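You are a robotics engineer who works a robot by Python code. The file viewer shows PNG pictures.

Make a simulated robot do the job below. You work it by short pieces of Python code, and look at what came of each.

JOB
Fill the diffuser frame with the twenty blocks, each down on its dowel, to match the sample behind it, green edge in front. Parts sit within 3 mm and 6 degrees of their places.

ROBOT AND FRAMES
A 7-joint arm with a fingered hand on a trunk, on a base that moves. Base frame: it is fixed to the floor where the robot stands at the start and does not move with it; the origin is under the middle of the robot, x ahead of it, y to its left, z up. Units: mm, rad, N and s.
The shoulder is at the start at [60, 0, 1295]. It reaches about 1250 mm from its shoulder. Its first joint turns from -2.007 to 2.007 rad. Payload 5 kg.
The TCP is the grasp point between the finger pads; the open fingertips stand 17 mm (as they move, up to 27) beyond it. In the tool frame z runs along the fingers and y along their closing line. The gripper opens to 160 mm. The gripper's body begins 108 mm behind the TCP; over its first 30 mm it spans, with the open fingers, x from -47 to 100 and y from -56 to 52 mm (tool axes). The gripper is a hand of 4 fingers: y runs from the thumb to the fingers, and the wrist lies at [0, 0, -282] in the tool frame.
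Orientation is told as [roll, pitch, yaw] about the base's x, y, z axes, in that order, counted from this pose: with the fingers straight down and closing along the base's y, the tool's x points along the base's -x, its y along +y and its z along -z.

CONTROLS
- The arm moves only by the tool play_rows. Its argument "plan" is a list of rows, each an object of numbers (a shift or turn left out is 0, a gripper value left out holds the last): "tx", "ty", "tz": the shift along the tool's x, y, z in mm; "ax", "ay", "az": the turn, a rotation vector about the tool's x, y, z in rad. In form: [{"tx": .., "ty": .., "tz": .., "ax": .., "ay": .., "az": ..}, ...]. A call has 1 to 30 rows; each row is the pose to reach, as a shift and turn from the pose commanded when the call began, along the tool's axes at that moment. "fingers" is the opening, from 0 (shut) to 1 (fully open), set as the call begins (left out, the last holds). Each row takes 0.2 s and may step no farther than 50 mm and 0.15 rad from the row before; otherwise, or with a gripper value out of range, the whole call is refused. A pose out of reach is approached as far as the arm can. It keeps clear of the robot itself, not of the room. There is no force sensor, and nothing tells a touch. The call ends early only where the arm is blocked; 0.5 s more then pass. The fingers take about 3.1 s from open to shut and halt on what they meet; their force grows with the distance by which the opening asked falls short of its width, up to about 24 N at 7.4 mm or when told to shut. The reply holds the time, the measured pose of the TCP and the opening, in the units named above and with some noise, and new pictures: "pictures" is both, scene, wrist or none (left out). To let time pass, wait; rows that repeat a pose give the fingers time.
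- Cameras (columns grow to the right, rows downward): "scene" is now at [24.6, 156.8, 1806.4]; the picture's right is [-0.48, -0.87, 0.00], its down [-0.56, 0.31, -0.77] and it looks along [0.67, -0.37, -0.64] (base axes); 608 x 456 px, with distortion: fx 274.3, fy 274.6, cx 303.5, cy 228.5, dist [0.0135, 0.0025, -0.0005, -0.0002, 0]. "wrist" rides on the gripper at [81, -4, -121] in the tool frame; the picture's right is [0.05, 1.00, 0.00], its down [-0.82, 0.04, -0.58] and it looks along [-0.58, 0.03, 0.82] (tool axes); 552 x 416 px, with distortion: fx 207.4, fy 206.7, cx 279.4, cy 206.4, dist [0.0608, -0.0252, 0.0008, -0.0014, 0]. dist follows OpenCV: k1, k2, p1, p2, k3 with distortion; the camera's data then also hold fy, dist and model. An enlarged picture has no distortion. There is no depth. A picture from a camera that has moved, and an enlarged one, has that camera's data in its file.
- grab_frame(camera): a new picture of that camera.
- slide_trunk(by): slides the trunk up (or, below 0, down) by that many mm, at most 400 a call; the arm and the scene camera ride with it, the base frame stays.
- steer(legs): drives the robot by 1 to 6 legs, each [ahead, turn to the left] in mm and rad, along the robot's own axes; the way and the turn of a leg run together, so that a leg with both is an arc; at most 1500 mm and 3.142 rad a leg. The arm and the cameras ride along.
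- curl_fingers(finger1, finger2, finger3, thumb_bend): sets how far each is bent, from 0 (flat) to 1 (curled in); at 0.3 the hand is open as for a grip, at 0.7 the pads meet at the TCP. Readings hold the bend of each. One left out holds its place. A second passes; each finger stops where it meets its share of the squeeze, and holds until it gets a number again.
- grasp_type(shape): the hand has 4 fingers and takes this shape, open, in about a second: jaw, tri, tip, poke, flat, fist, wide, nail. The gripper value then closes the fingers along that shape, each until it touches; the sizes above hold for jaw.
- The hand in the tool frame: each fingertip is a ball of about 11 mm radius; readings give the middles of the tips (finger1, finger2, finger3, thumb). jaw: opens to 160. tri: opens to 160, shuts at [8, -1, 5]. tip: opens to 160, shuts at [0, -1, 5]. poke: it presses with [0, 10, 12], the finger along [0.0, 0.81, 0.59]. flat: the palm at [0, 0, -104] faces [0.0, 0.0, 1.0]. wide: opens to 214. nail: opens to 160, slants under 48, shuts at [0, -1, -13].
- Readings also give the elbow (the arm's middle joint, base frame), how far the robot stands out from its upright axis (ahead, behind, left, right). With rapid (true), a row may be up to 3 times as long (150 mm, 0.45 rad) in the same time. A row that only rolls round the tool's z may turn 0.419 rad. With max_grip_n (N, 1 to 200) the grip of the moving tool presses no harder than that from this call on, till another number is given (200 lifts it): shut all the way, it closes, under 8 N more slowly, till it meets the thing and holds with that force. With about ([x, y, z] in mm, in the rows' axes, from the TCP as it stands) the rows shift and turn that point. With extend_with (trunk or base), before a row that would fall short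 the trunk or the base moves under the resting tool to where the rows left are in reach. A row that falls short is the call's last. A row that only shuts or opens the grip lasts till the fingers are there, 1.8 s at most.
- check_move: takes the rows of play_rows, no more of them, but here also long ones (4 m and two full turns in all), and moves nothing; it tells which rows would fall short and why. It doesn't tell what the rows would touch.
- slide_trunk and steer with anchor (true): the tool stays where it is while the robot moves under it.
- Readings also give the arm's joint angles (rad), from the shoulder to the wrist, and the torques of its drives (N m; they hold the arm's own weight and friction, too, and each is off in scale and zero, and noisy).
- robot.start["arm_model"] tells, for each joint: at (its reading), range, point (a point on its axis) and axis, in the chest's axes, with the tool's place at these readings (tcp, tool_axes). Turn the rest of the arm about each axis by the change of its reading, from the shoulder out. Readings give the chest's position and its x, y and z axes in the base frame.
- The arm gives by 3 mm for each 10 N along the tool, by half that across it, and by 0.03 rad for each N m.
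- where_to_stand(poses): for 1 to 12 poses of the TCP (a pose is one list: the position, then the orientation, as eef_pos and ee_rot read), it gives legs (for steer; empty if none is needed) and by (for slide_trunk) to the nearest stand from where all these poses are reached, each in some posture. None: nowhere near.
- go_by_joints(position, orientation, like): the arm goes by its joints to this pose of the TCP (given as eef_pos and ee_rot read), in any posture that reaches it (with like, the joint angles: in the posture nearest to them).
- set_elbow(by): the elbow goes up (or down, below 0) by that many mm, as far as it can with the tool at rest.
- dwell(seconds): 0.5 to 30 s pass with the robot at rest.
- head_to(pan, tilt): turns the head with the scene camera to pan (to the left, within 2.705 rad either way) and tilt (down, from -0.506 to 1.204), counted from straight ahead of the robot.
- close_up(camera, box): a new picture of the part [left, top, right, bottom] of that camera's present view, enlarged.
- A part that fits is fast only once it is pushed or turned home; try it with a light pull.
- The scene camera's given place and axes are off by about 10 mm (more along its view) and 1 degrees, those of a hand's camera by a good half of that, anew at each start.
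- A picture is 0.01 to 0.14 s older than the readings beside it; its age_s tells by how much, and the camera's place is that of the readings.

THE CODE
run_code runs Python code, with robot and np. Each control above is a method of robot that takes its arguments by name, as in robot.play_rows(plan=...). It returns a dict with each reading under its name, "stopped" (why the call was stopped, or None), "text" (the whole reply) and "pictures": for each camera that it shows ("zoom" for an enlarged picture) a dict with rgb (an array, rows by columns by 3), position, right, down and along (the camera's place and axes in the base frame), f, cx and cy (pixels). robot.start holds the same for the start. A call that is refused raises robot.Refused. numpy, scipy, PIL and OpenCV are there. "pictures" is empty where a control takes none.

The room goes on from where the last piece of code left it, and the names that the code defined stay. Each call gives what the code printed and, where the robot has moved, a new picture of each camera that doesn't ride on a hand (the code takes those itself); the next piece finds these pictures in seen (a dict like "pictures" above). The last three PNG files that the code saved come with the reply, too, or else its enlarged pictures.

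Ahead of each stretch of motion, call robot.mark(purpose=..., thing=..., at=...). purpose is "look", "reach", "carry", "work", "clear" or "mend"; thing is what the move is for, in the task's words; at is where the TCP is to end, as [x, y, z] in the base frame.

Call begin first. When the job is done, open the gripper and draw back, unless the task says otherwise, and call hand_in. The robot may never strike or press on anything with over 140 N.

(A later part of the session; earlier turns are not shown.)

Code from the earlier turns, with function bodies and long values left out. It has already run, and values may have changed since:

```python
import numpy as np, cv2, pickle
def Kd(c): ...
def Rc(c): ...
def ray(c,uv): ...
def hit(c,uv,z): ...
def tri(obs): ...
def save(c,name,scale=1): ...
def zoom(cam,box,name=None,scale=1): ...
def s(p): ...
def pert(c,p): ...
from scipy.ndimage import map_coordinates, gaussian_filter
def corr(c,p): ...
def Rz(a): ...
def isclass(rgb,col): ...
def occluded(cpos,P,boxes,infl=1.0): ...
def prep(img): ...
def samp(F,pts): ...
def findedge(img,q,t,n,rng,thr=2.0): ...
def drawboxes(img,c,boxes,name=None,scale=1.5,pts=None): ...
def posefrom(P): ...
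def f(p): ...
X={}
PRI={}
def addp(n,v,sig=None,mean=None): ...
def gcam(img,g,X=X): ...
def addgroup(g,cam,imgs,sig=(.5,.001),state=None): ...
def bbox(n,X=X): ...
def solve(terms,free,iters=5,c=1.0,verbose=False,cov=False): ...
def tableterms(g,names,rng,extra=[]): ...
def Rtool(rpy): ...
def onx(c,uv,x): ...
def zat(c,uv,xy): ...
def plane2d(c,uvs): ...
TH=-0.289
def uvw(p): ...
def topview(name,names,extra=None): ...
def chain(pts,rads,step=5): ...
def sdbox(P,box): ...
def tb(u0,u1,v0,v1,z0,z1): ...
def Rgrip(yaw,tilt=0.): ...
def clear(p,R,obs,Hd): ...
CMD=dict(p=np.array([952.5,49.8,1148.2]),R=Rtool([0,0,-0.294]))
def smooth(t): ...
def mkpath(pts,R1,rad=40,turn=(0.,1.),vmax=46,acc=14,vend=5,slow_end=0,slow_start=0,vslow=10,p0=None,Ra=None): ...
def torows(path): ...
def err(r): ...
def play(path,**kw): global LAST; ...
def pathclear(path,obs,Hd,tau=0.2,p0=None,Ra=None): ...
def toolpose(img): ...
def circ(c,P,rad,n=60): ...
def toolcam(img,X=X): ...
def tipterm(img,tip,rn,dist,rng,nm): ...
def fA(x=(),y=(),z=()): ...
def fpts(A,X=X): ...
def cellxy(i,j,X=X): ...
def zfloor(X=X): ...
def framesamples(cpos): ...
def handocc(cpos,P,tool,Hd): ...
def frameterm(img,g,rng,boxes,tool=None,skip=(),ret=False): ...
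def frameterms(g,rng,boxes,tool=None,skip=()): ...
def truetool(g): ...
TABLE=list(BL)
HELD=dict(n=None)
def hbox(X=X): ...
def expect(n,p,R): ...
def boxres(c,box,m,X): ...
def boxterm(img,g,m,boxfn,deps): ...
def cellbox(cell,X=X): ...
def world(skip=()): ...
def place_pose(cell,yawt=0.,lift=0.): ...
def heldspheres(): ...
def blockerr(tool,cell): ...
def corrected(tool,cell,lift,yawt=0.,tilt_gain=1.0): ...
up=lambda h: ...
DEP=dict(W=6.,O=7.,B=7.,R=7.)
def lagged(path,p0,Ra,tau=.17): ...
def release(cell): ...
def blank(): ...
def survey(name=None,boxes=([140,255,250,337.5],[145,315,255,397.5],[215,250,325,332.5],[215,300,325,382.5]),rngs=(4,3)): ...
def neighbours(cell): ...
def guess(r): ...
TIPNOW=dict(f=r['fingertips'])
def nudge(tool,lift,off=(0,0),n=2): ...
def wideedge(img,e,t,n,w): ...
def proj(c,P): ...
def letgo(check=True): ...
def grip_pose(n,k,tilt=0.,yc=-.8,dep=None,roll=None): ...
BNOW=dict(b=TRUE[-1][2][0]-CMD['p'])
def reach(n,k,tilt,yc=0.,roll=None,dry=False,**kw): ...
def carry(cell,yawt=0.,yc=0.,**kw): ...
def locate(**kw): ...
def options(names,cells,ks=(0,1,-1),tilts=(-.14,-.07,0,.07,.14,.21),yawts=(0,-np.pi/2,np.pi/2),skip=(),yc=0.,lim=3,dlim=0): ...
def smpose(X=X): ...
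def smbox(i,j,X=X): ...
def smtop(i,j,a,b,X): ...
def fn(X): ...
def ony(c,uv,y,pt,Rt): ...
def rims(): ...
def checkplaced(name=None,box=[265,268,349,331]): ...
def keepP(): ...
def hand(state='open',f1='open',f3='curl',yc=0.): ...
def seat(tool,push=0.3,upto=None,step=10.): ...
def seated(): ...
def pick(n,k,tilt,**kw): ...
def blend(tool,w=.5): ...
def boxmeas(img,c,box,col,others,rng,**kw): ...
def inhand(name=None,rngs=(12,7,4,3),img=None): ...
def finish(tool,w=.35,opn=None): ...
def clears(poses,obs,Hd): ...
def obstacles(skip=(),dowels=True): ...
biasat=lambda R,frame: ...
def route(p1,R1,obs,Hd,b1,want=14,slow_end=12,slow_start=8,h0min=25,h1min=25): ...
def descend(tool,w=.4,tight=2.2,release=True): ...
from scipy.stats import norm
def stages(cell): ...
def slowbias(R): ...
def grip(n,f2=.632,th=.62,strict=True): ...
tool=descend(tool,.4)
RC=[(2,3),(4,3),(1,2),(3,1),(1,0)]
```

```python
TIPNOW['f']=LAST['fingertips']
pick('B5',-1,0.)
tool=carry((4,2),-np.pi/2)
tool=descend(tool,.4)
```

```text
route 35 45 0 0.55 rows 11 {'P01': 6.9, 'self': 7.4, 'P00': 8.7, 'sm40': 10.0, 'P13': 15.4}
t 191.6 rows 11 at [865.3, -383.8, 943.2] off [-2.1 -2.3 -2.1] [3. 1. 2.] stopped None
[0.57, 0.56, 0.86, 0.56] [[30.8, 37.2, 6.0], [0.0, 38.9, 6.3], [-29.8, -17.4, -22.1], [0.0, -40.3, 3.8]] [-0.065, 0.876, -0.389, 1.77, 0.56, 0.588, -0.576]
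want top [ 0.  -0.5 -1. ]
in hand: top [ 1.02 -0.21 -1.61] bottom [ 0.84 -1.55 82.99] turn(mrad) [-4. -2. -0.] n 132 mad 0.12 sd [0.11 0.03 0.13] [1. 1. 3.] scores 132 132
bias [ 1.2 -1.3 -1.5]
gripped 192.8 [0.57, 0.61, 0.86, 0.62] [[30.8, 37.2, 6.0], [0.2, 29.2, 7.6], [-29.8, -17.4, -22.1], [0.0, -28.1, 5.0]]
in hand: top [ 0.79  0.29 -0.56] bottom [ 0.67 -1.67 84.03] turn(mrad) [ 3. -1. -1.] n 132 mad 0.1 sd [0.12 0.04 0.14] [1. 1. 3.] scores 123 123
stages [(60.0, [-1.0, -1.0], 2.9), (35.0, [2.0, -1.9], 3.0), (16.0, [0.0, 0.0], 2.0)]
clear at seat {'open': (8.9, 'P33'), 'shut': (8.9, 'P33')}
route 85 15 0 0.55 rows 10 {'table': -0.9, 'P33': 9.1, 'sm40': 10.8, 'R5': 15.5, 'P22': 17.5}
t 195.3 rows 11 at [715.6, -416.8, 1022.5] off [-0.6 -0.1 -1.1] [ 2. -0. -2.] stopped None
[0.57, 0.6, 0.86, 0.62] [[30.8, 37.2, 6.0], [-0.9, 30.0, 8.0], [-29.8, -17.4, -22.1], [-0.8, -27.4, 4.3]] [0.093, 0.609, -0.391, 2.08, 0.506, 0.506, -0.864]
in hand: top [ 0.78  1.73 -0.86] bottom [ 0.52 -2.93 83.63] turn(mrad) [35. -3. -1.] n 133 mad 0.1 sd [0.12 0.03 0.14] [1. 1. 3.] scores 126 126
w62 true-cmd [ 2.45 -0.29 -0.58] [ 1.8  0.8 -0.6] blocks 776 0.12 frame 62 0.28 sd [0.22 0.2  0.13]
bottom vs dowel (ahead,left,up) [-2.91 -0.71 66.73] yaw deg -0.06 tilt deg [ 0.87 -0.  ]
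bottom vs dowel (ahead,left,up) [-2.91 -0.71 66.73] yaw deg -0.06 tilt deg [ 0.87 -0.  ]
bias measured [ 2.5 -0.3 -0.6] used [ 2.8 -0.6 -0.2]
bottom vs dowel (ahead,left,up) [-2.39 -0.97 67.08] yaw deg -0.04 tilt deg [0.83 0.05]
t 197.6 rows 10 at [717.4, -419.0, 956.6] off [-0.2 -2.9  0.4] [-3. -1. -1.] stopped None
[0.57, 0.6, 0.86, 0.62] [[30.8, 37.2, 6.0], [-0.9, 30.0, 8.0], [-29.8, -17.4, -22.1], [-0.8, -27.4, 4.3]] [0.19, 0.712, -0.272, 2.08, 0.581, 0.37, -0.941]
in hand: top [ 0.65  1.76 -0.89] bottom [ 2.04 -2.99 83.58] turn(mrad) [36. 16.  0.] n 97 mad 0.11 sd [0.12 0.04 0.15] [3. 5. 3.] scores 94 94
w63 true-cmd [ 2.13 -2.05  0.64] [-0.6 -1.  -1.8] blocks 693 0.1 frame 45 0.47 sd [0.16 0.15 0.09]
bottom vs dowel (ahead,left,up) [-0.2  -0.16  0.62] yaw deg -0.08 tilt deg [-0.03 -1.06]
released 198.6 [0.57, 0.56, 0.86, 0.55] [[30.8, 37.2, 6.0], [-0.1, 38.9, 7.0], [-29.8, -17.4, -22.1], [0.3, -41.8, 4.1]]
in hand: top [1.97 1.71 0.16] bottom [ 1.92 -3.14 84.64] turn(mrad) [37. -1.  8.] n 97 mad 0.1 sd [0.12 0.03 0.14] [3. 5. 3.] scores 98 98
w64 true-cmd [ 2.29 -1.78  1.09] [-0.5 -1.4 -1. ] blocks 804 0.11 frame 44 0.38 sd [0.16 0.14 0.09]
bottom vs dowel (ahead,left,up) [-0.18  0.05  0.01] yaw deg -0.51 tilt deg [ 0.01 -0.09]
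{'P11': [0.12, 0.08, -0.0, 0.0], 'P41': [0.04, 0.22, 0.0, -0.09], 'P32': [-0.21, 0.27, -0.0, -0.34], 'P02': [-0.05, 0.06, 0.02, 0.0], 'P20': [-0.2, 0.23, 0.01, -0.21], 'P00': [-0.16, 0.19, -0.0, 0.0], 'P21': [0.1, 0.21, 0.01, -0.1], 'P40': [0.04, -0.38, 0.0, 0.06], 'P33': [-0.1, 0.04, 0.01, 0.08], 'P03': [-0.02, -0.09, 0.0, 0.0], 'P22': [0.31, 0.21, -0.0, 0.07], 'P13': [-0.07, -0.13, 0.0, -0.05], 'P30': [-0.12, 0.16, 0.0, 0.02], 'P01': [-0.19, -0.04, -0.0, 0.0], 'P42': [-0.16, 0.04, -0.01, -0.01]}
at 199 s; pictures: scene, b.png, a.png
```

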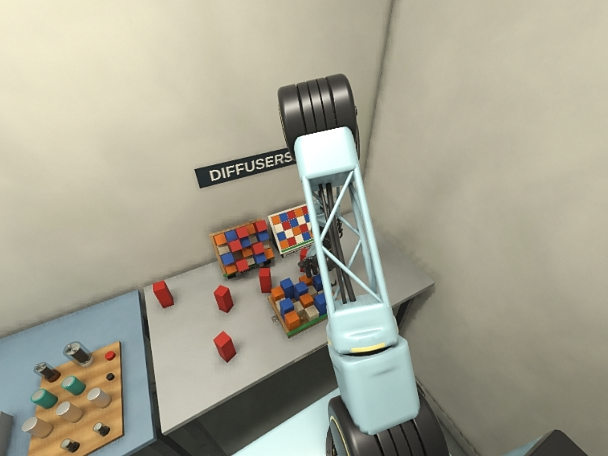

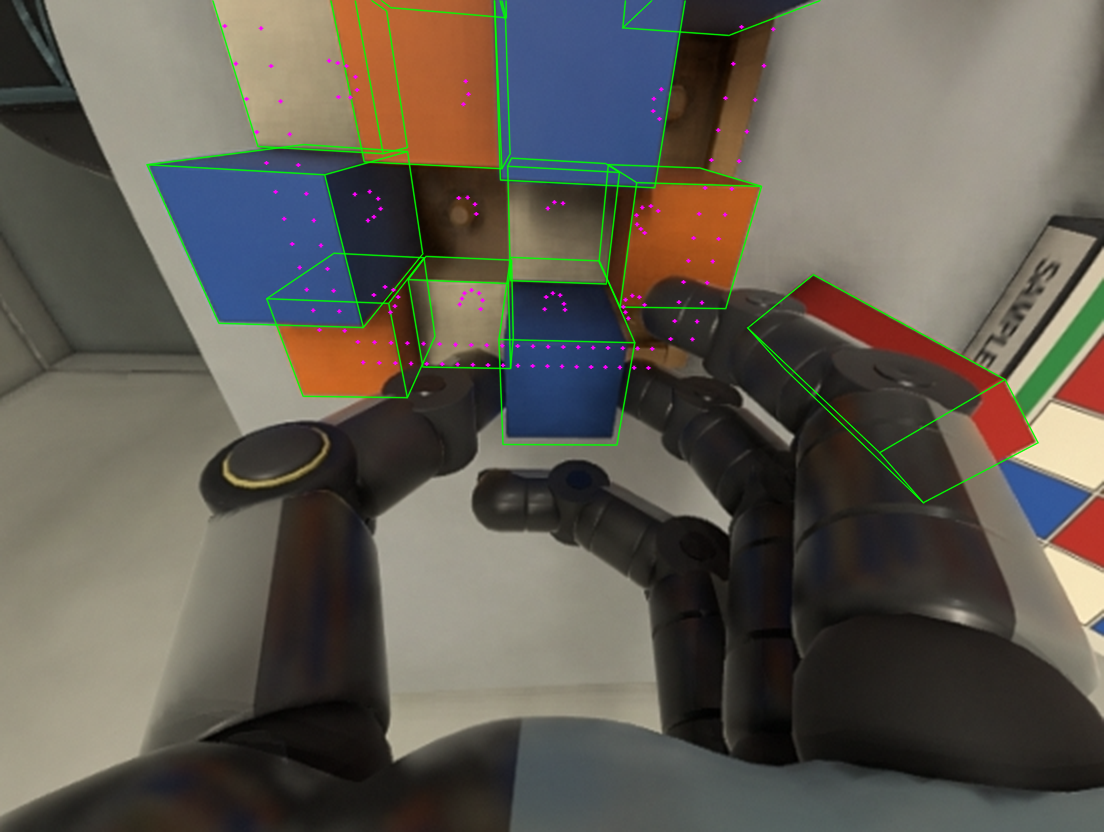

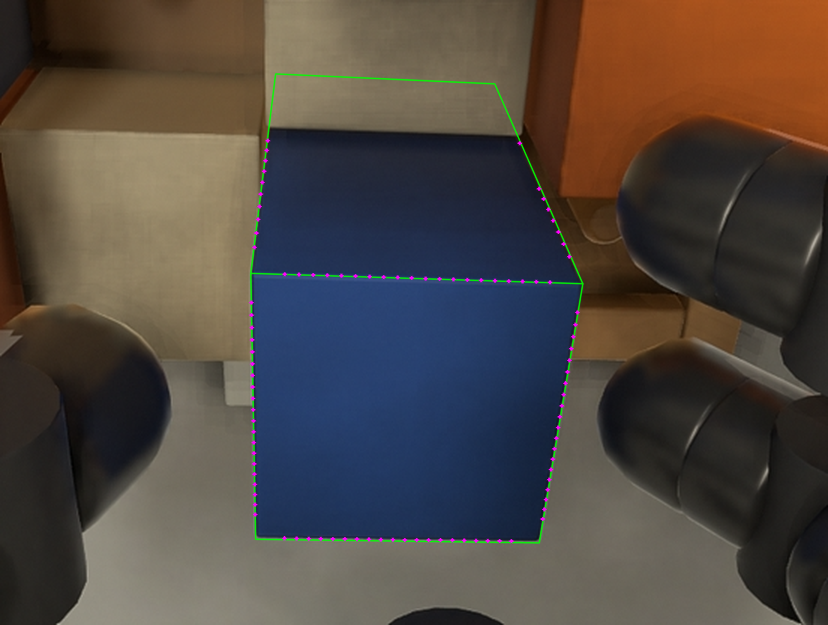

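```python
_inh3=inhand
def inhand(name=None,rngs=(12,7,4,3),img=None):
    """once the block's foot is down among its neighbours, its turn in the pinch is kept near the last full measurement"""
    c0,R,dim=hbox();foot=(CMD['p']+BNOW['b']+CMD['R']@(c0-R[:,2]*dim[2]/2))
    old=PRI['hb'];cell=HELD.get('cell')
    deep=cell is not None and np.linalg.norm(foot[:2]-cellxy(*cell))<10 and foot[2]-zfloor()<max([h for d,h,c in neighbours(cell)]+[0])-3
    if deep: PRI['hb']=(X['hb'].copy(),np.array([3,3,3,.002,.0015,.05]))
    try: return _inh3(name,rngs,img)
    finally: PRI['hb']=old
survey()
pick('R5',0,.07)
tool=carry((2,3),0.)
```

```text
s25 [-0.1  0.1 -0.2] {'R1': '85/0.1', 'R2': '188/0.1', 'R3': '184/0.1', 'R4': '67/0.1', 'R5': '19/0.2'}
route 25 35 0 0.55 rows 11 {'P42': 6.3, 'self': 7.6, 'P33': 11.1, 'P30': 14.3, 'P40': 15.4}
t 201.2 rows 11 at [849.9, -469.6, 970.8] off [-1.3 -0.3  0.6] [ 2. -2.  1.] stopped None
[0.57, 0.56, 0.86, 0.56] [[30.8, 37.2, 6.0], [-0.1, 38.9, 7.0], [-29.8, -17.4, -22.1], [-0.3, -40.6, 3.4]] [0.215, 0.822, -0.171, 1.726, 0.239, 0.539, -1.412]
want top [-0.4 -0.5 -1. ]
in hand: top [-1.07 -0.01  0.74] bottom [  6.51  -2.51 110.01] turn(mrad) [ 3. -1.  3.] n 131 mad 0.13 sd [0.13 0.04 0.16] [1. 1. 3.] scores 130 130
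bias [1.  0.5 0.8]
t 201.8 rows 1 at [850.2, -470.4, 968.1] off [-1.9 -0.7 -0.5] [ 1. -5.  1.] stopped None
gripped 203.0 [0.57, 0.61, 0.86, 0.63] [[30.8, 37.2, 6.0], [0.3, 28.1, 7.0], [-29.8, -17.4, -22.1], [0.4, -29.6, 4.6]]
in hand: top [-1.15  0.11 -0.17] bottom [  6.66  -3.06 109.07] turn(mrad) [9. 1. 1.] n 131 mad 0.09 sd [0.14 0.04 0.16] [1. 1. 3.] scores 123 123
stages [(85.0, [2.0, -2.0], 2.6), (60.0, [0.0, 1.0], 1.8), (35.0, [0.9, 0.6], 3.0), (16.0, [0.0, 0.0], 2.0)]
clear at seat {'open': (9.2, 'P13'), 'shut': (8.3, 'P13')}
route 55 15 0 0.55 rows 10 {'table': -0.6, 'P22': 8.3, 'P13': 8.5, 'P33': 16.7, 'card': 33.0}
t 205.7 rows 11 at [782.4, -355.3, 1073.5] off [ 0.1 -2.2 -0.5] [-1.  4. -2.] stopped None
[0.57, 0.6, 0.86, 0.63] [[30.8, 37.2, 6.0], [0.1, 29.5, 7.9], [-29.8, -17.4, -22.1], [0.1, -27.3, 4.5]] [0.305, 0.506, 0.033, 2.039, 0.089, 0.546, -1.929]
in hand: top [-1.18  1.81 -0.12] bottom [  6.67  -2.97 109.05] turn(mrad) [24.  2. -0.] n 131 mad 0.22 sd [0.16 0.04 0.17] [1. 2. 3.] scores 124 124
w65 true-cmd [ 2.25 -0.67 -0.97] [-1.4  4.9 -2. ] blocks 915 0.11 frame 67 0.23 sd [0.16 0.19 0.14]
bottom vs dowel (ahead,left,up) [ 1.64 -2.1  91.09] yaw deg -0.04 tilt deg [ 0.27 -0.03]
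at 206 s; pictures: scene, a.png, b.png
```

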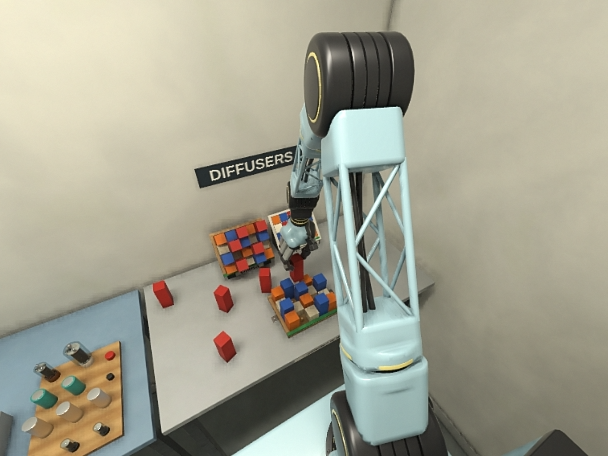

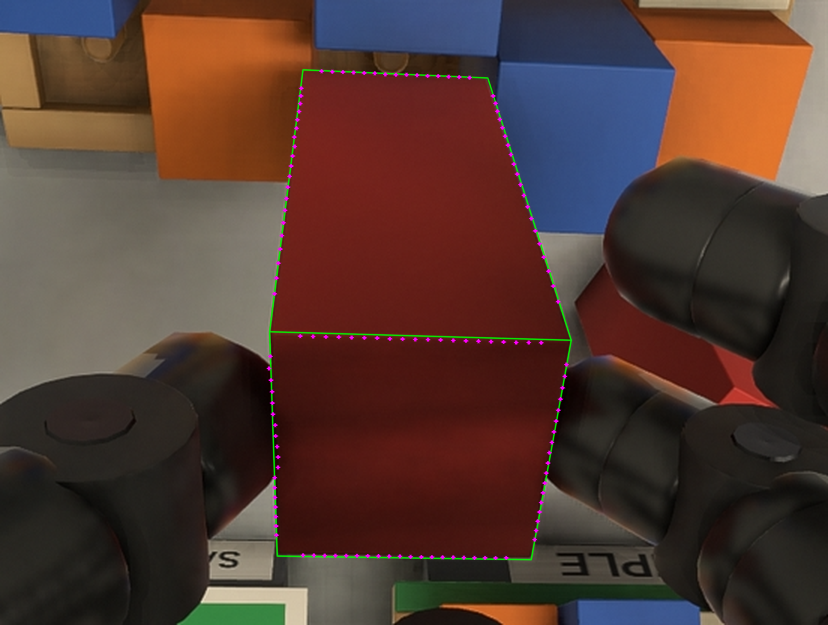

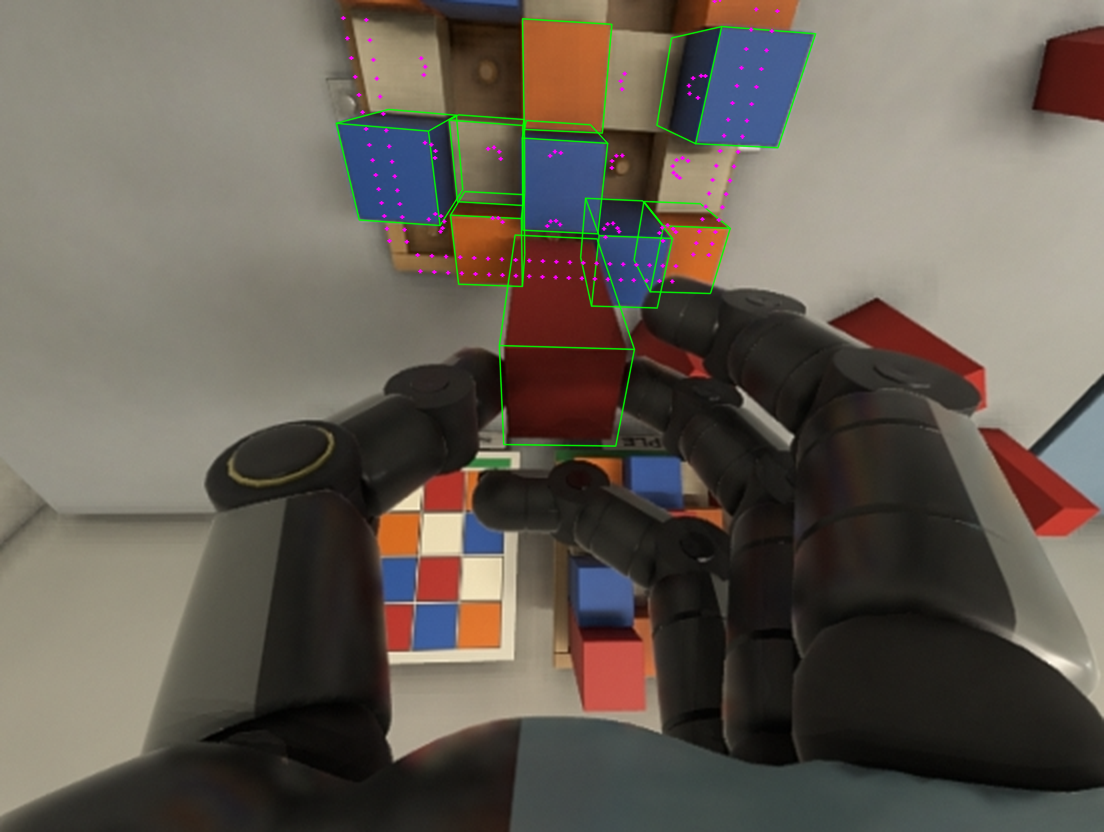

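```python
tool=descend(tool,.5)
```

```text
bottom vs dowel (ahead,left,up) [ 1.64 -2.1  91.09] yaw deg -0.04 tilt deg [ 0.27 -0.03]
bias measured [ 2.2 -0.7 -1. ] used [ 2.3 -0.4 -0.5]
bottom vs dowel (ahead,left,up) [ 1.81 -1.67 91.53] yaw deg 0.02 tilt deg [ 0.14 -0.11]
t 207.2 rows 5 at [781.9, -350.2, 1044.9] off [ 0.7 -0.6 -1.1] [ 1.  6. -2.] stopped None
[0.57, 0.6, 0.86, 0.63] [[30.8, 37.2, 6.0], [0.1, 29.5, 7.9], [-29.8, -17.4, -22.1], [0.1, -27.3, 4.5]] [0.305, 0.548, 0.038, 2.053, 0.087, 0.49, -1.925]
in hand: top [-1.2   1.82 -0.12] bottom [  6.63  -3.29 109.04] turn(mrad) [27.  2. -3.] n 110 mad 0.23 sd [0.13 0.04 0.16] [1. 1. 3.] scores 102 102
w66 true-cmd [ 2.45  0.06 -0.95] [ 0.9  6.3 -1.9] blocks 940 0.11 frame 61 0.25 sd [0.15 0.18 0.12]
bottom vs dowel (ahead,left,up) [-0.36  1.32 63.09] yaw deg 0.08 tilt deg [0.22 0.15]
bottom vs dowel (ahead,left,up) [-0.36  1.32 63.09] yaw deg 0.08 tilt deg [0.22 0.15]
bias measured [ 2.5  0.1 -0.9] used [ 2.4  0.  -0.8]
bottom vs dowel (ahead,left,up) [-0.25  1.31 63.26] yaw deg 0.1 tilt deg [0.15 0.14]
t 209.3 rows 9 at [780.0, -350.9, 981.8] off [-0.7  0.2 -0.6] [-2. -3.  1.] stopped None
[0.57, 0.6, 0.86, 0.63] [[30.8, 37.2, 6.0], [0.1, 29.5, 7.9], [-29.8, -17.4, -22.1], [0.1, -27.3, 4.5]] [0.316, 0.658, 0.045, 2.061, 0.112, 0.361, -1.962]
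in hand: top [-1.13  1.95 -0.22] bottom [  6.72  -3.21 108.94] turn(mrad) [27.  2. -2.] n 81 mad 0.25 sd [0.18 0.04 0.22] [2. 1. 3.] scores 75 73
w67 true-cmd [ 1.29  1.2  -0.22] [-1.  -1.8 -0. ] blocks 900 0.12 frame 25 0.23 sd [0.14 0.18 0.11]
bottom vs dowel (ahead,left,up) [-0.75  0.91  0.37] yaw deg 0.05 tilt deg [-0.39  0.01]
released 210.5 [0.57, 0.56, 0.86, 0.56] [[30.8, 37.2, 6.0], [0.8, 38.5, 7.7], [-29.8, -17.4, -22.1], [0.1, -41.2, 4.4]]
in hand: top [-2.06  0.96  0.33] bottom [  5.84  -4.19 109.48] turn(mrad) [27.  2.  3.] n 82 mad 0.15 sd [0.17 0.04 0.2 ] [2. 1. 3.] scores 76 76
w68 true-cmd [1.41 1.29 0.08] [-0.6 -2.8 -0.1] blocks 999 0.12 frame 25 0.22 sd [0.14 0.17 0.11]
bottom vs dowel (ahead,left,up) [0.35 0.15 0.15] yaw deg -0.25 tilt deg [-0.42 -0.04]
{'P11': [0.28, -0.0, -0.0, 0.03], 'P41': [-0.07, 0.24, 0.0, -0.02], 'P32': [-0.21, 0.32, -0.0, -0.09], 'P02': [-0.21, 0.33, 0.02, 0.1], 'P20': [-0.14, 0.16, 0.01, 0.0], 'P00': [-0.08, 0.23, 0.0, 0.13], 'P21': [0.16, 0.22, 0.01, 0.0], 'P40': [0.11, -0.31, 0.0, 0.0], 'P33': [-0.17, -0.04, 0.01, -0.01], 'P03': [0.2, -0.31, -0.0, -0.0], 'P22': [0.26, 0.07, -0.0, -0.14], 'P13': [-0.0, -0.11, 0.0, 0.05], 'P30': [-0.08, 0.11, 0.0, 0.0], 'P01': [-0.36, -0.14, -0.0, 0.04], 'P42': [-0.2, -0.01, -0.01, -0.04], 'P23': [-0.18, 0.15, -0.0, -0.01]}
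at 211 s; pictures: scene, b.png, a.png
```

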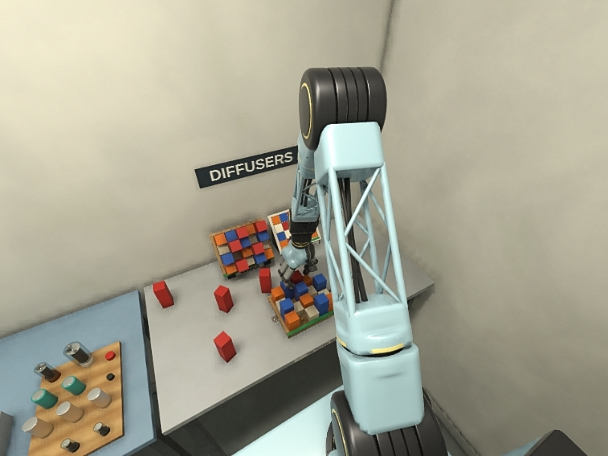

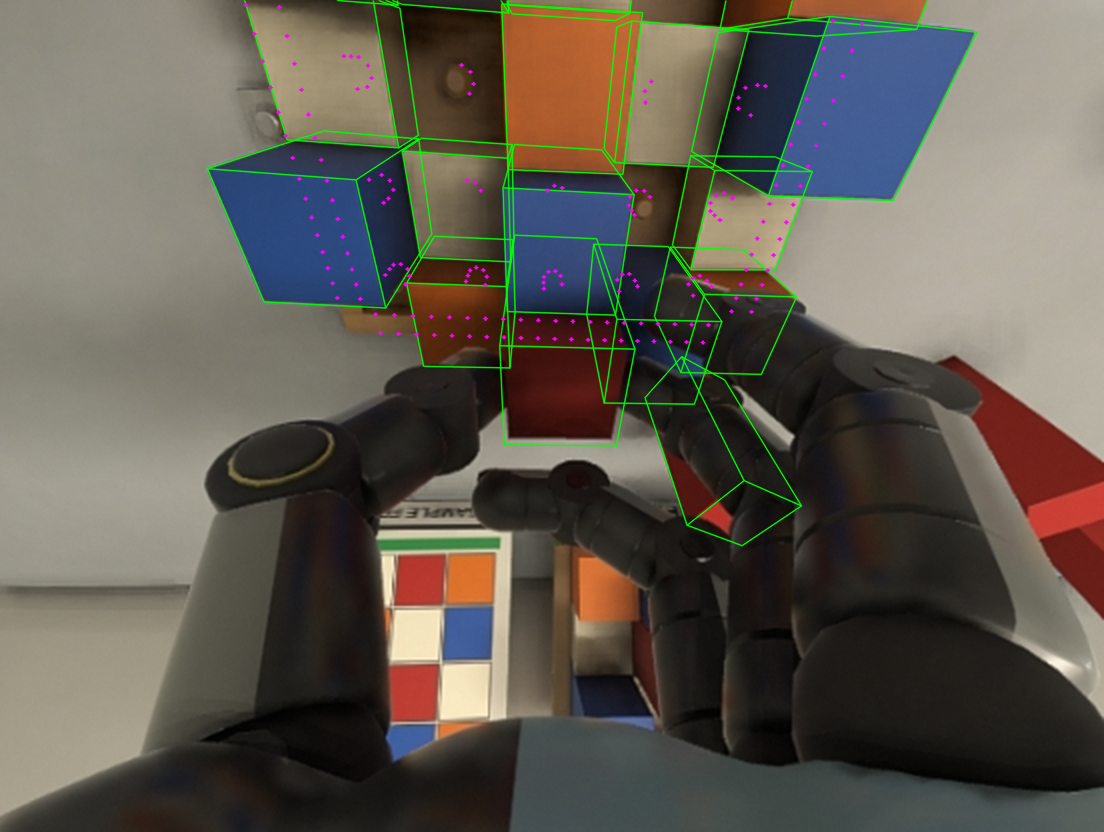

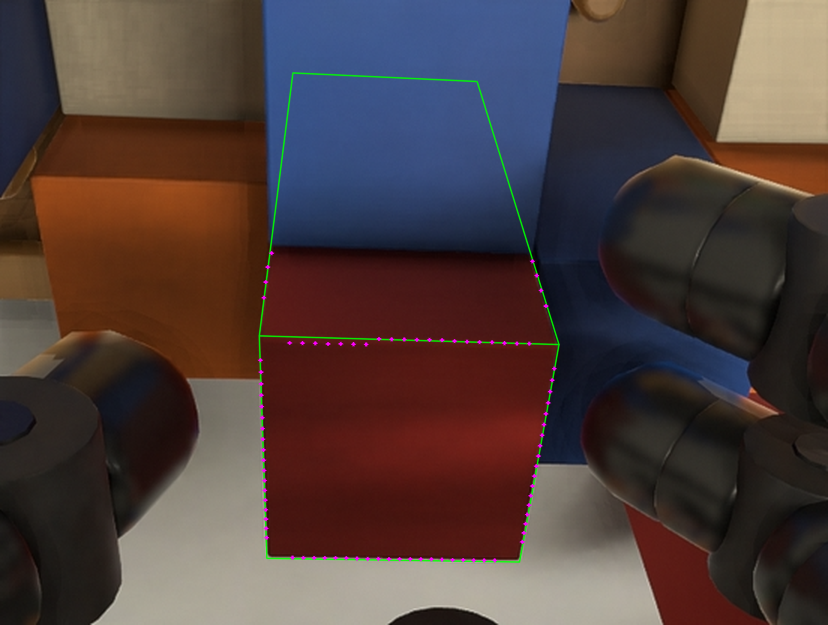

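```python
survey()
options(['R4'],[(4,3)],ks=(0,),tilts=(.07,.14,.21),lim=0,dlim=-9,yawts=(0,))
pick('R4',0,.14)
tool=carry((4,3),0.)
tool=descend(tool,.5)
```

```text
s26 [-0.1  0.1 -0.3] {'R1': '85/0.1', 'R2': '189/0.1', 'R3': '183/0.1', 'R4': '66/0.1'}
R4 k 0 yaw  -27 tilt 0.07 6.2 sm10 | 43@0:3
R4 k 0 yaw  -27 tilt 0.14 7.3 sm10 | 43@0:3
R4 k 0 yaw  -27 tilt 0.21 8.3 sm10 | 43@0:3
route 25 45 0 0.55 rows 9 {'P23': 6.9, 'self': 7.3, 'sm10': 7.3, 'P13': 10.8, 'P22': 14.6}
t 212.8 rows 9 at [888.5, -279.5, 971.5] off [-0.6 -1.4  1.3] [0. 0. 1.] stopped None
[0.57, 0.56, 0.86, 0.56] [[30.8, 37.2, 6.0], [0.8, 38.5, 7.7], [-29.8, -17.4, -22.1], [0.1, -41.2, 4.4]] [-0.105, 0.737, -0.194, 1.936, 0.253, 0.353, -1.361]
want top [-0.9 -0.5 -0.9]
in hand: top [-0.5  -0.58  1.2 ] bottom [ 14.83  -2.62 109.66] turn(mrad) [-1.  0.  3.] n 125 mad 0.12 sd [0.14 0.04 0.17] [1. 2. 3.] scores 125 125
bias [1.8 0.3 1.3]
t 213.3 rows 1 at [888.3, -278.6, 966.9] off [-0.7 -0.5 -1.1] [0. 0. 1.] stopped None
gripped 214.6 [0.57, 0.61, 0.86, 0.62] [[30.8, 37.2, 6.0], [-0.8, 27.4, 8.0], [-29.8, -17.4, -22.1], [0.8, -28.6, 4.6]]
in hand: top [-1.97  0.1  -1.38] bottom [ 13.45  -2.23 107.06] turn(mrad) [2. 1. 3.] n 127 mad 0.13 sd [0.15 0.04 0.17] [1. 2. 3.] scores 124 124
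stages [(85.0, [2.0, 0.0], 3.0), (60.0, [0.0, -2.0], 2.8), (35.0, [0.6, -0.5], 2.9), (16.0, [0.0, 0.0], 2.0)]
clear at seat {'open': (4.9, 'P23'), 'shut': (8.9, 'P23')}
route 145 35 0 0.55 rows 12 {'table': 0.9, 'P42': 8.6, 'sm10': 12.0, 'P23': 18.2, 'sm31': 20.4}
t 217.5 rows 13 at [759.5, -427.4, 1071.3] off [ 0.5  2.  -1.3] [-1.  4. -1.] stopped None
[0.57, 0.6, 0.86, 0.62] [[30.8, 37.2, 6.0], [-0.6, 29.5, 7.8], [-29.8, -17.4, -22.1], [0.0, -27.8, 3.6]] [0.405, 0.52, -0.01, 2.021, 0.204, 0.496, -2.169]
in hand: top [-1.99  2.48 -1.86] bottom [ 13.69  -4.96 106.31] turn(mrad) [49.  4.  2.] n 127 mad 0.11 sd [0.17 0.04 0.18] [2. 2. 3.] scores 123 123
w69 true-cmd [3.43 1.65 0.26] [-0.6  2.8 -3.2] blocks 901 0.14 frame 43 0.47 sd [0.18 0.2  0.17]
bottom vs dowel (ahead,left,up) [ 1.99 -0.26 92.92] yaw deg -0.34 tilt deg [0.28 1.73]
bottom vs dowel (ahead,left,up) [ 1.99 -0.26 92.92] yaw deg -0.34 tilt deg [0.28 1.73]
bias measured [3.4 1.7 0.3] used [2.9 0.8 0.1]
bottom vs dowel (ahead,left,up) [ 1.84 -1.18 92.74] yaw deg -0.25 tilt deg [0.21 1.69]
t 220.3 rows 13 at [756.0, -430.2, 979.8] off [-0.3  0.5  0.3] [-3.  2.  1.] stopped None
[0.57, 0.6, 0.86, 0.62] [[30.8, 37.2, 6.0], [-0.6, 29.5, 7.8], [-29.8, -17.4, -22.1], [-0.8, -26.8, 3.5]] [0.483, 0.681, 0.058, 2.021, 0.257, 0.349, -2.265]
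in hand: top [-2.    2.66 -2.14] bottom [ 13.72  -4.71 106.04] turn(mrad) [49.  4.  4.] n 79 mad 0.16 sd [0.18 0.04 0.22] [2. 1. 3.] scores 75 75
w70 true-cmd [2.32 0.08 0.13] [-2.9  0.4  1.6] blocks 775 0.12 frame 6 0.48 sd [0.13 0.15 0.16]
bottom vs dowel (ahead,left,up) [-0.21 -0.81  0.04] yaw deg 0.04 tilt deg [-0.08  0.09]
released 221.5 [0.57, 0.56, 0.86, 0.56] [[30.8, 37.2, 6.0], [0.4, 39.2, 7.6], [-29.8, -17.4, -22.1], [0.8, -40.6, 3.8]]
in hand: top [-2.32  3.83 -2.49] bottom [ 13.4   -3.56 105.68] turn(mrad) [48.  4. -0.] n 79 mad 0.12 sd [0.17 0.04 0.21] [2. 1. 3.] scores 77 77
w71 true-cmd [ 1.95 -0.62 -0.4 ] [-4.4  1.6  0.9] blocks 843 0.11 frame 5 0.45 sd [0.13 0.15 0.15]
bottom vs dowel (ahead,left,up) [-0.2  -0.65 -0.03] yaw deg 0.28 tilt deg [-0.04  0.2 ]
{'P11': [0.29, 0.05, -0.0, 0.13], 'P41': [-0.09, 0.13, 0.0, -0.02], 'P32': [-0.24, 0.21, -0.0, -0.05], 'P02': [-0.17, 0.28, 0.02, 0.06], 'P20': [-0.09, 0.16, 0.01, 0.07], 'P00': [-0.05, 0.18, 0.0, 0.05], 'P21': [0.22, 0.15, 0.01, 0.04], 'P40': [0.08, -0.22, 0.0, 0.0], 'P33': [-0.13, 0.06, 0.01, 0.05], 'P03': [0.24, -0.32, -0.0, -0.05], 'P22': [0.22, 0.09, -0.0, -0.02], 'P13': [-0.12, 0.01, 0.0, -0.05], 'P30': [-0.06, 0.08, 0.0, 0.0], 'P01': [-0.3, -0.14, -0.0, -0.03], 'P42': [-0.17, -0.08, -0.01, -0.03], 'P23': [-0.13, 0.1, -0.0, 0.0], 'P43': [-0.18, -0.23, 0.01, -0.16]}
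at 222 s; pictures: scene, b.png, a.png
```

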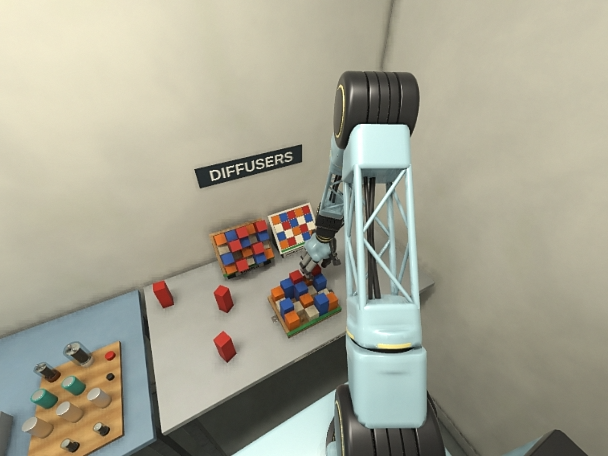

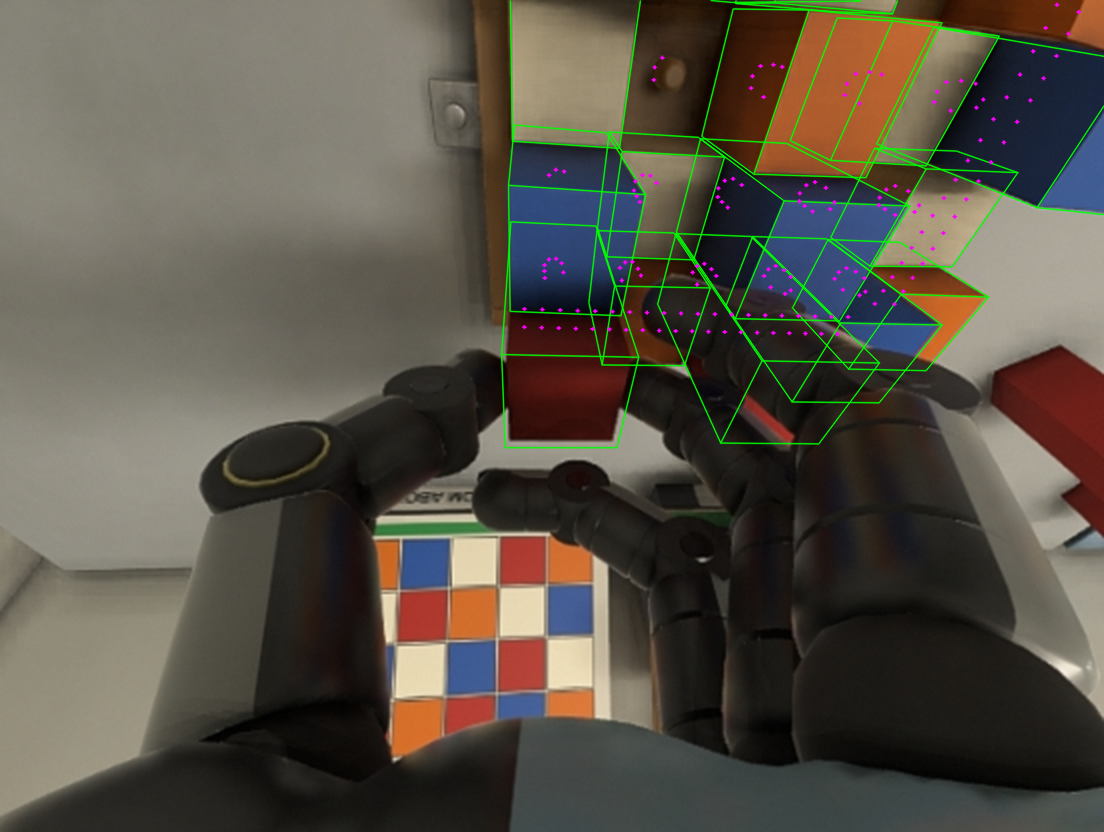

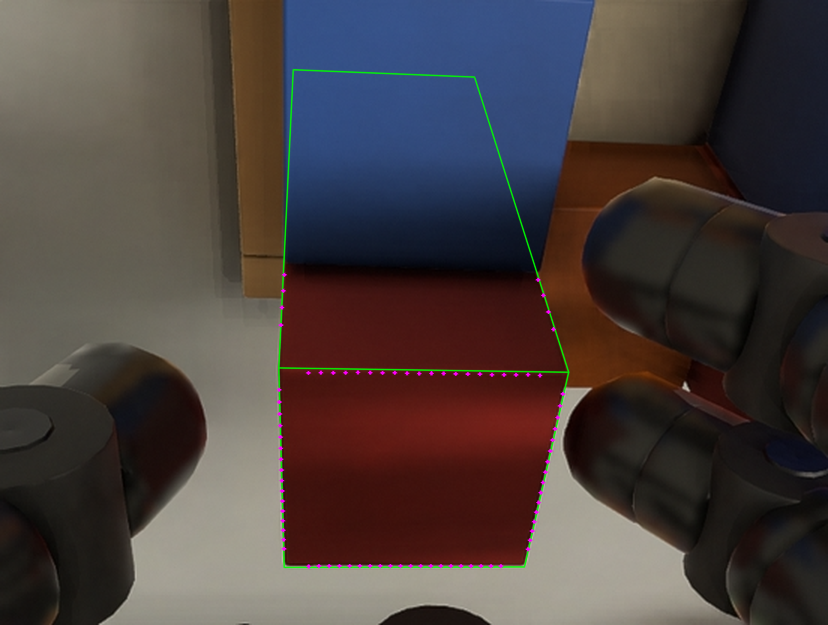

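```python
DEP['R']=7.
def pick(n,k,tilt,**kw):
    reach(n,k,tilt,**kw);assert HELD['ok'],'look first'
    d=HELD['d']
    if d[2]>2.4 or d[2]<-1.9 or abs(d[0])>4 or abs(d[1])>3.5: play([(CMD['p']+CMD['R']@d,CMD['R'])]);X['hb'][:3]-=d
    grip(n)
survey()
pick('R2',0,.07)
tool=carry((1,2),0.)
assert HELD['ok'] and HELD['loc']
tool=seat(blend(tool,.5),upto=88.)
```

```text
s27 [-0.1 -0.  -0.3] {'R1': '85/0.1', 'R2': '188/0.1', 'R3': '184/0.1'}
route 35 45 0 0.55 rows 14 {'P43': 4.4, 'self': 7.5, 'P23': 8.0, 'P42': 9.3, 'P22': 21.7}
t 224.8 rows 14 at [932.2, -112.3, 967.2] off [-2.1 -0.9 -2.2] [-2. -1. -0.] stopped None
[0.57, 0.56, 0.86, 0.56] [[30.8, 37.2, 6.0], [0.4, 39.2, 7.6], [-29.8, -17.4, -22.1], [0.8, -40.6, 3.8]] [-0.152, 0.763, 0.035, 1.857, 0.052, 0.469, -2.093]
want top [-0.5 -0.5 -1.8]
in hand: top [-1.88 -1.01 -1.45] bottom [  5.69  -2.95 107.84] turn(mrad) [-2. -1. -0.] n 130 mad 0.11 sd [0.14 0.04 0.15] [1. 1. 3.] scores 123 122
bias [-0.6  0.5 -0.6]
gripped 225.9 [0.57, 0.61, 0.86, 0.61] [[30.8, 37.2, 6.0], [-0.1, 27.8, 7.2], [-29.8, -17.4, -22.1], [1.3, -30.3, 4.2]]
in hand: top [-1.76 -0.26 -1.87] bottom [  5.85  -3.83 107.37] turn(mrad) [13. -0.  0.] n 130 mad 0.1 sd [0.14 0.04 0.16] [1. 1. 3.] scores 123 123
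stages [(110.0, [-0.9, 1.0], 2.9), (85.0, [-0.4, 0.5], 0.7), (60.0, [-1.5, 2.0], 2.5), (35.0, [1.1, -1.1], 1.7), (16.0, [0.0, 0.0], 2.0)]
clear at seat {'open': (4.7, 'P22'), 'shut': (5.2, 'P22')}
route 55 15 0 0.55 rows 12 {'table': 0.5, 'P23': 9.0, 'P13': 30.7, 'P01': 32.2, 'P22': 32.2}
t 228.9 rows 13 at [752.8, -299.0, 1096.1] off [ 0.3 -1.1 -1.2] [-1. -0. -2.] stopped None
[0.57, 0.61, 0.86, 0.61] [[30.8, 37.2, 6.0], [-0.3, 29.4, 7.1], [-29.8, -17.4, -22.1], [0.1, -28.5, 4.3]] [0.126, 0.396, -0.115, 2.168, 0.216, 0.532, -1.99]
in hand: top [-1.8   0.84 -2.27] bottom [  6.01  -5.88 106.81] turn(mrad) [41.  1. -3.] n 131 mad 0.13 sd [0.14 0.04 0.16] [1. 1. 3.] scores 125 125
w72 true-cmd [ 2.07 -0.41 -0.13] [-0.7  0.1 -3.3] blocks 1139 0.12 frame 68 0.19 sd [0.19 0.21 0.16]
bottom vs dowel (ahead,left,up) [ -1.19  -0.84 117.37] yaw deg -0.05 tilt deg [0.1  0.66]
bias measured [ 2.1 -0.4 -0.1] used [ 2.2 -0.3 -0.1]
bottom vs dowel (ahead,left,up) [ -1.12  -0.62 117.38] yaw deg 0.05 tilt deg [0.1  0.64]
t 230.3 rows 6 at [753.3, -298.8, 1065.0] off [ 0.2 -0.6 -2.9] [-5.  1. -3.] stopped None
[0.57, 0.61, 0.86, 0.61] [[30.8, 37.2, 6.0], [-0.3, 29.4, 7.1], [-29.8, -17.4, -22.1], [0.1, -28.5, 4.3]] [0.157, 0.449, -0.084, 2.178, 0.244, 0.468, -2.021]
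in hand: top [-1.75  0.84 -2.22] bottom [  6.07  -5.92 106.85] turn(mrad) [42.  1. -3.] n 131 mad 0.09 sd [0.12 0.04 0.14] [1. 1. 3.] scores 126 126
w73 true-cmd [ 1.6  -0.19 -1.42] [-5.  -0.5 -2.4] blocks 1168 0.11 frame 54 0.22 sd [0.17 0.19 0.14]
bottom vs dowel (ahead,left,up) [-0.67 -0.1  86.65] yaw deg -0.05 tilt deg [-0.11  0.27]
at 230 s; pictures: scene, a.png, b.png
```

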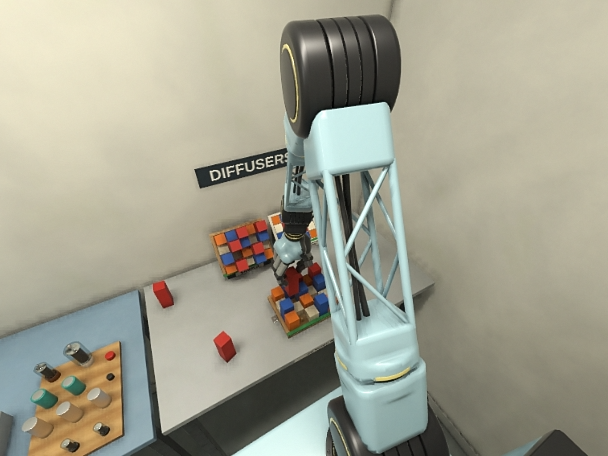

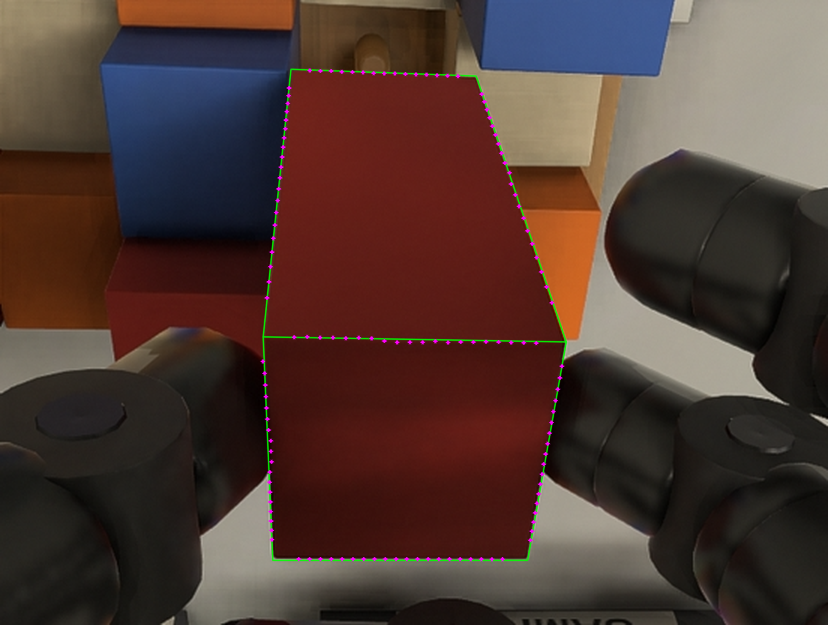

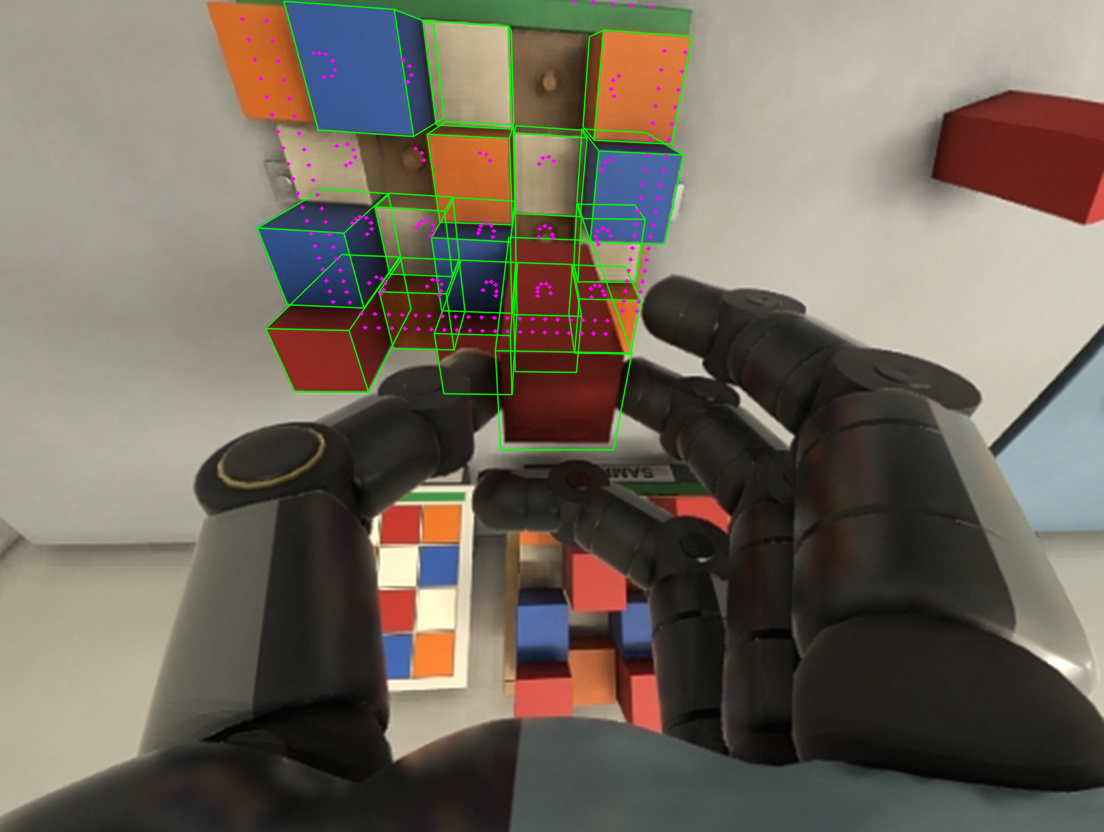

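```python
_stages=stages
def stages(cell):
    # a corner neighbour that a taller side neighbour already guards needs no swerve
    nb=neighbours(cell);H_={d:h for d,h,c in nb};out=[]
    for L,off,m in _stages(cell):
        now=[d for d,h,c in nb if round(h)==L]
        if now and all(d[0] and d[1] and max(H_.get((d[0],0),0),H_.get((0,d[1]),0))>L+5 for d in now): off,m=np.zeros(2),3.
        out.append((L,off,m))
    return out
print(stages((1,2)))
h0=X['hb'].copy()
tool=seat(blend(tool,.85),upto=80.)
print(X['hb']-h0)
```

```text
[(110.0, array([-0.875,  1.   ]), 2.9174913447795454), (85.0, array([-0.25 ,  0.625]), 0.8001225069398853), (60.0, array([0., 0.]), 3.0), (35.0, array([ 1.125, -1.   ]), 1.5190419758069056), (16.0, array([0., 0.]), 2.0)]
bias measured [ 1.6 -0.2 -1.4] used [ 1.7 -0.2 -1.2]
bottom vs dowel (ahead,left,up) [-0.61  0.01 86.85] yaw deg -0.02 tilt deg [-0.09  0.23]
t 231.3 rows 3 at [754.8, -300.3, 1058.2] off [ 1.1 -1.5 -2.8] [-3.  5. -4.] stopped None
[0.57, 0.61, 0.86, 0.61] [[30.8, 37.2, 6.0], [-0.3, 29.4, 7.1], [-29.8, -17.4, -22.1], [0.1, -28.5, 4.3]] [0.162, 0.466, -0.079, 2.171, 0.248, 0.468, -2.025]
in hand: top [-1.77  0.85 -2.19] bottom [  6.01  -5.92 106.89] turn(mrad) [42.  1. -3.] n 131 mad 0.11 sd [0.11 0.04 0.14] [1. 1. 3.] scores 126 126
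w74 true-cmd [ 2.23 -0.35 -1.85] [-2.6  5.8 -2.7] blocks 1154 0.12 frame 51 0.19 sd [0.17 0.19 0.14]
bottom vs dowel (ahead,left,up) [-0.09 -0.04 79.33] yaw deg -0.04 tilt deg [0.35 0.02]
[-0.024  0.006  0.036  0.    -0.     0.   ]
at 231 s; pictures: scene, a.png, b.png
```

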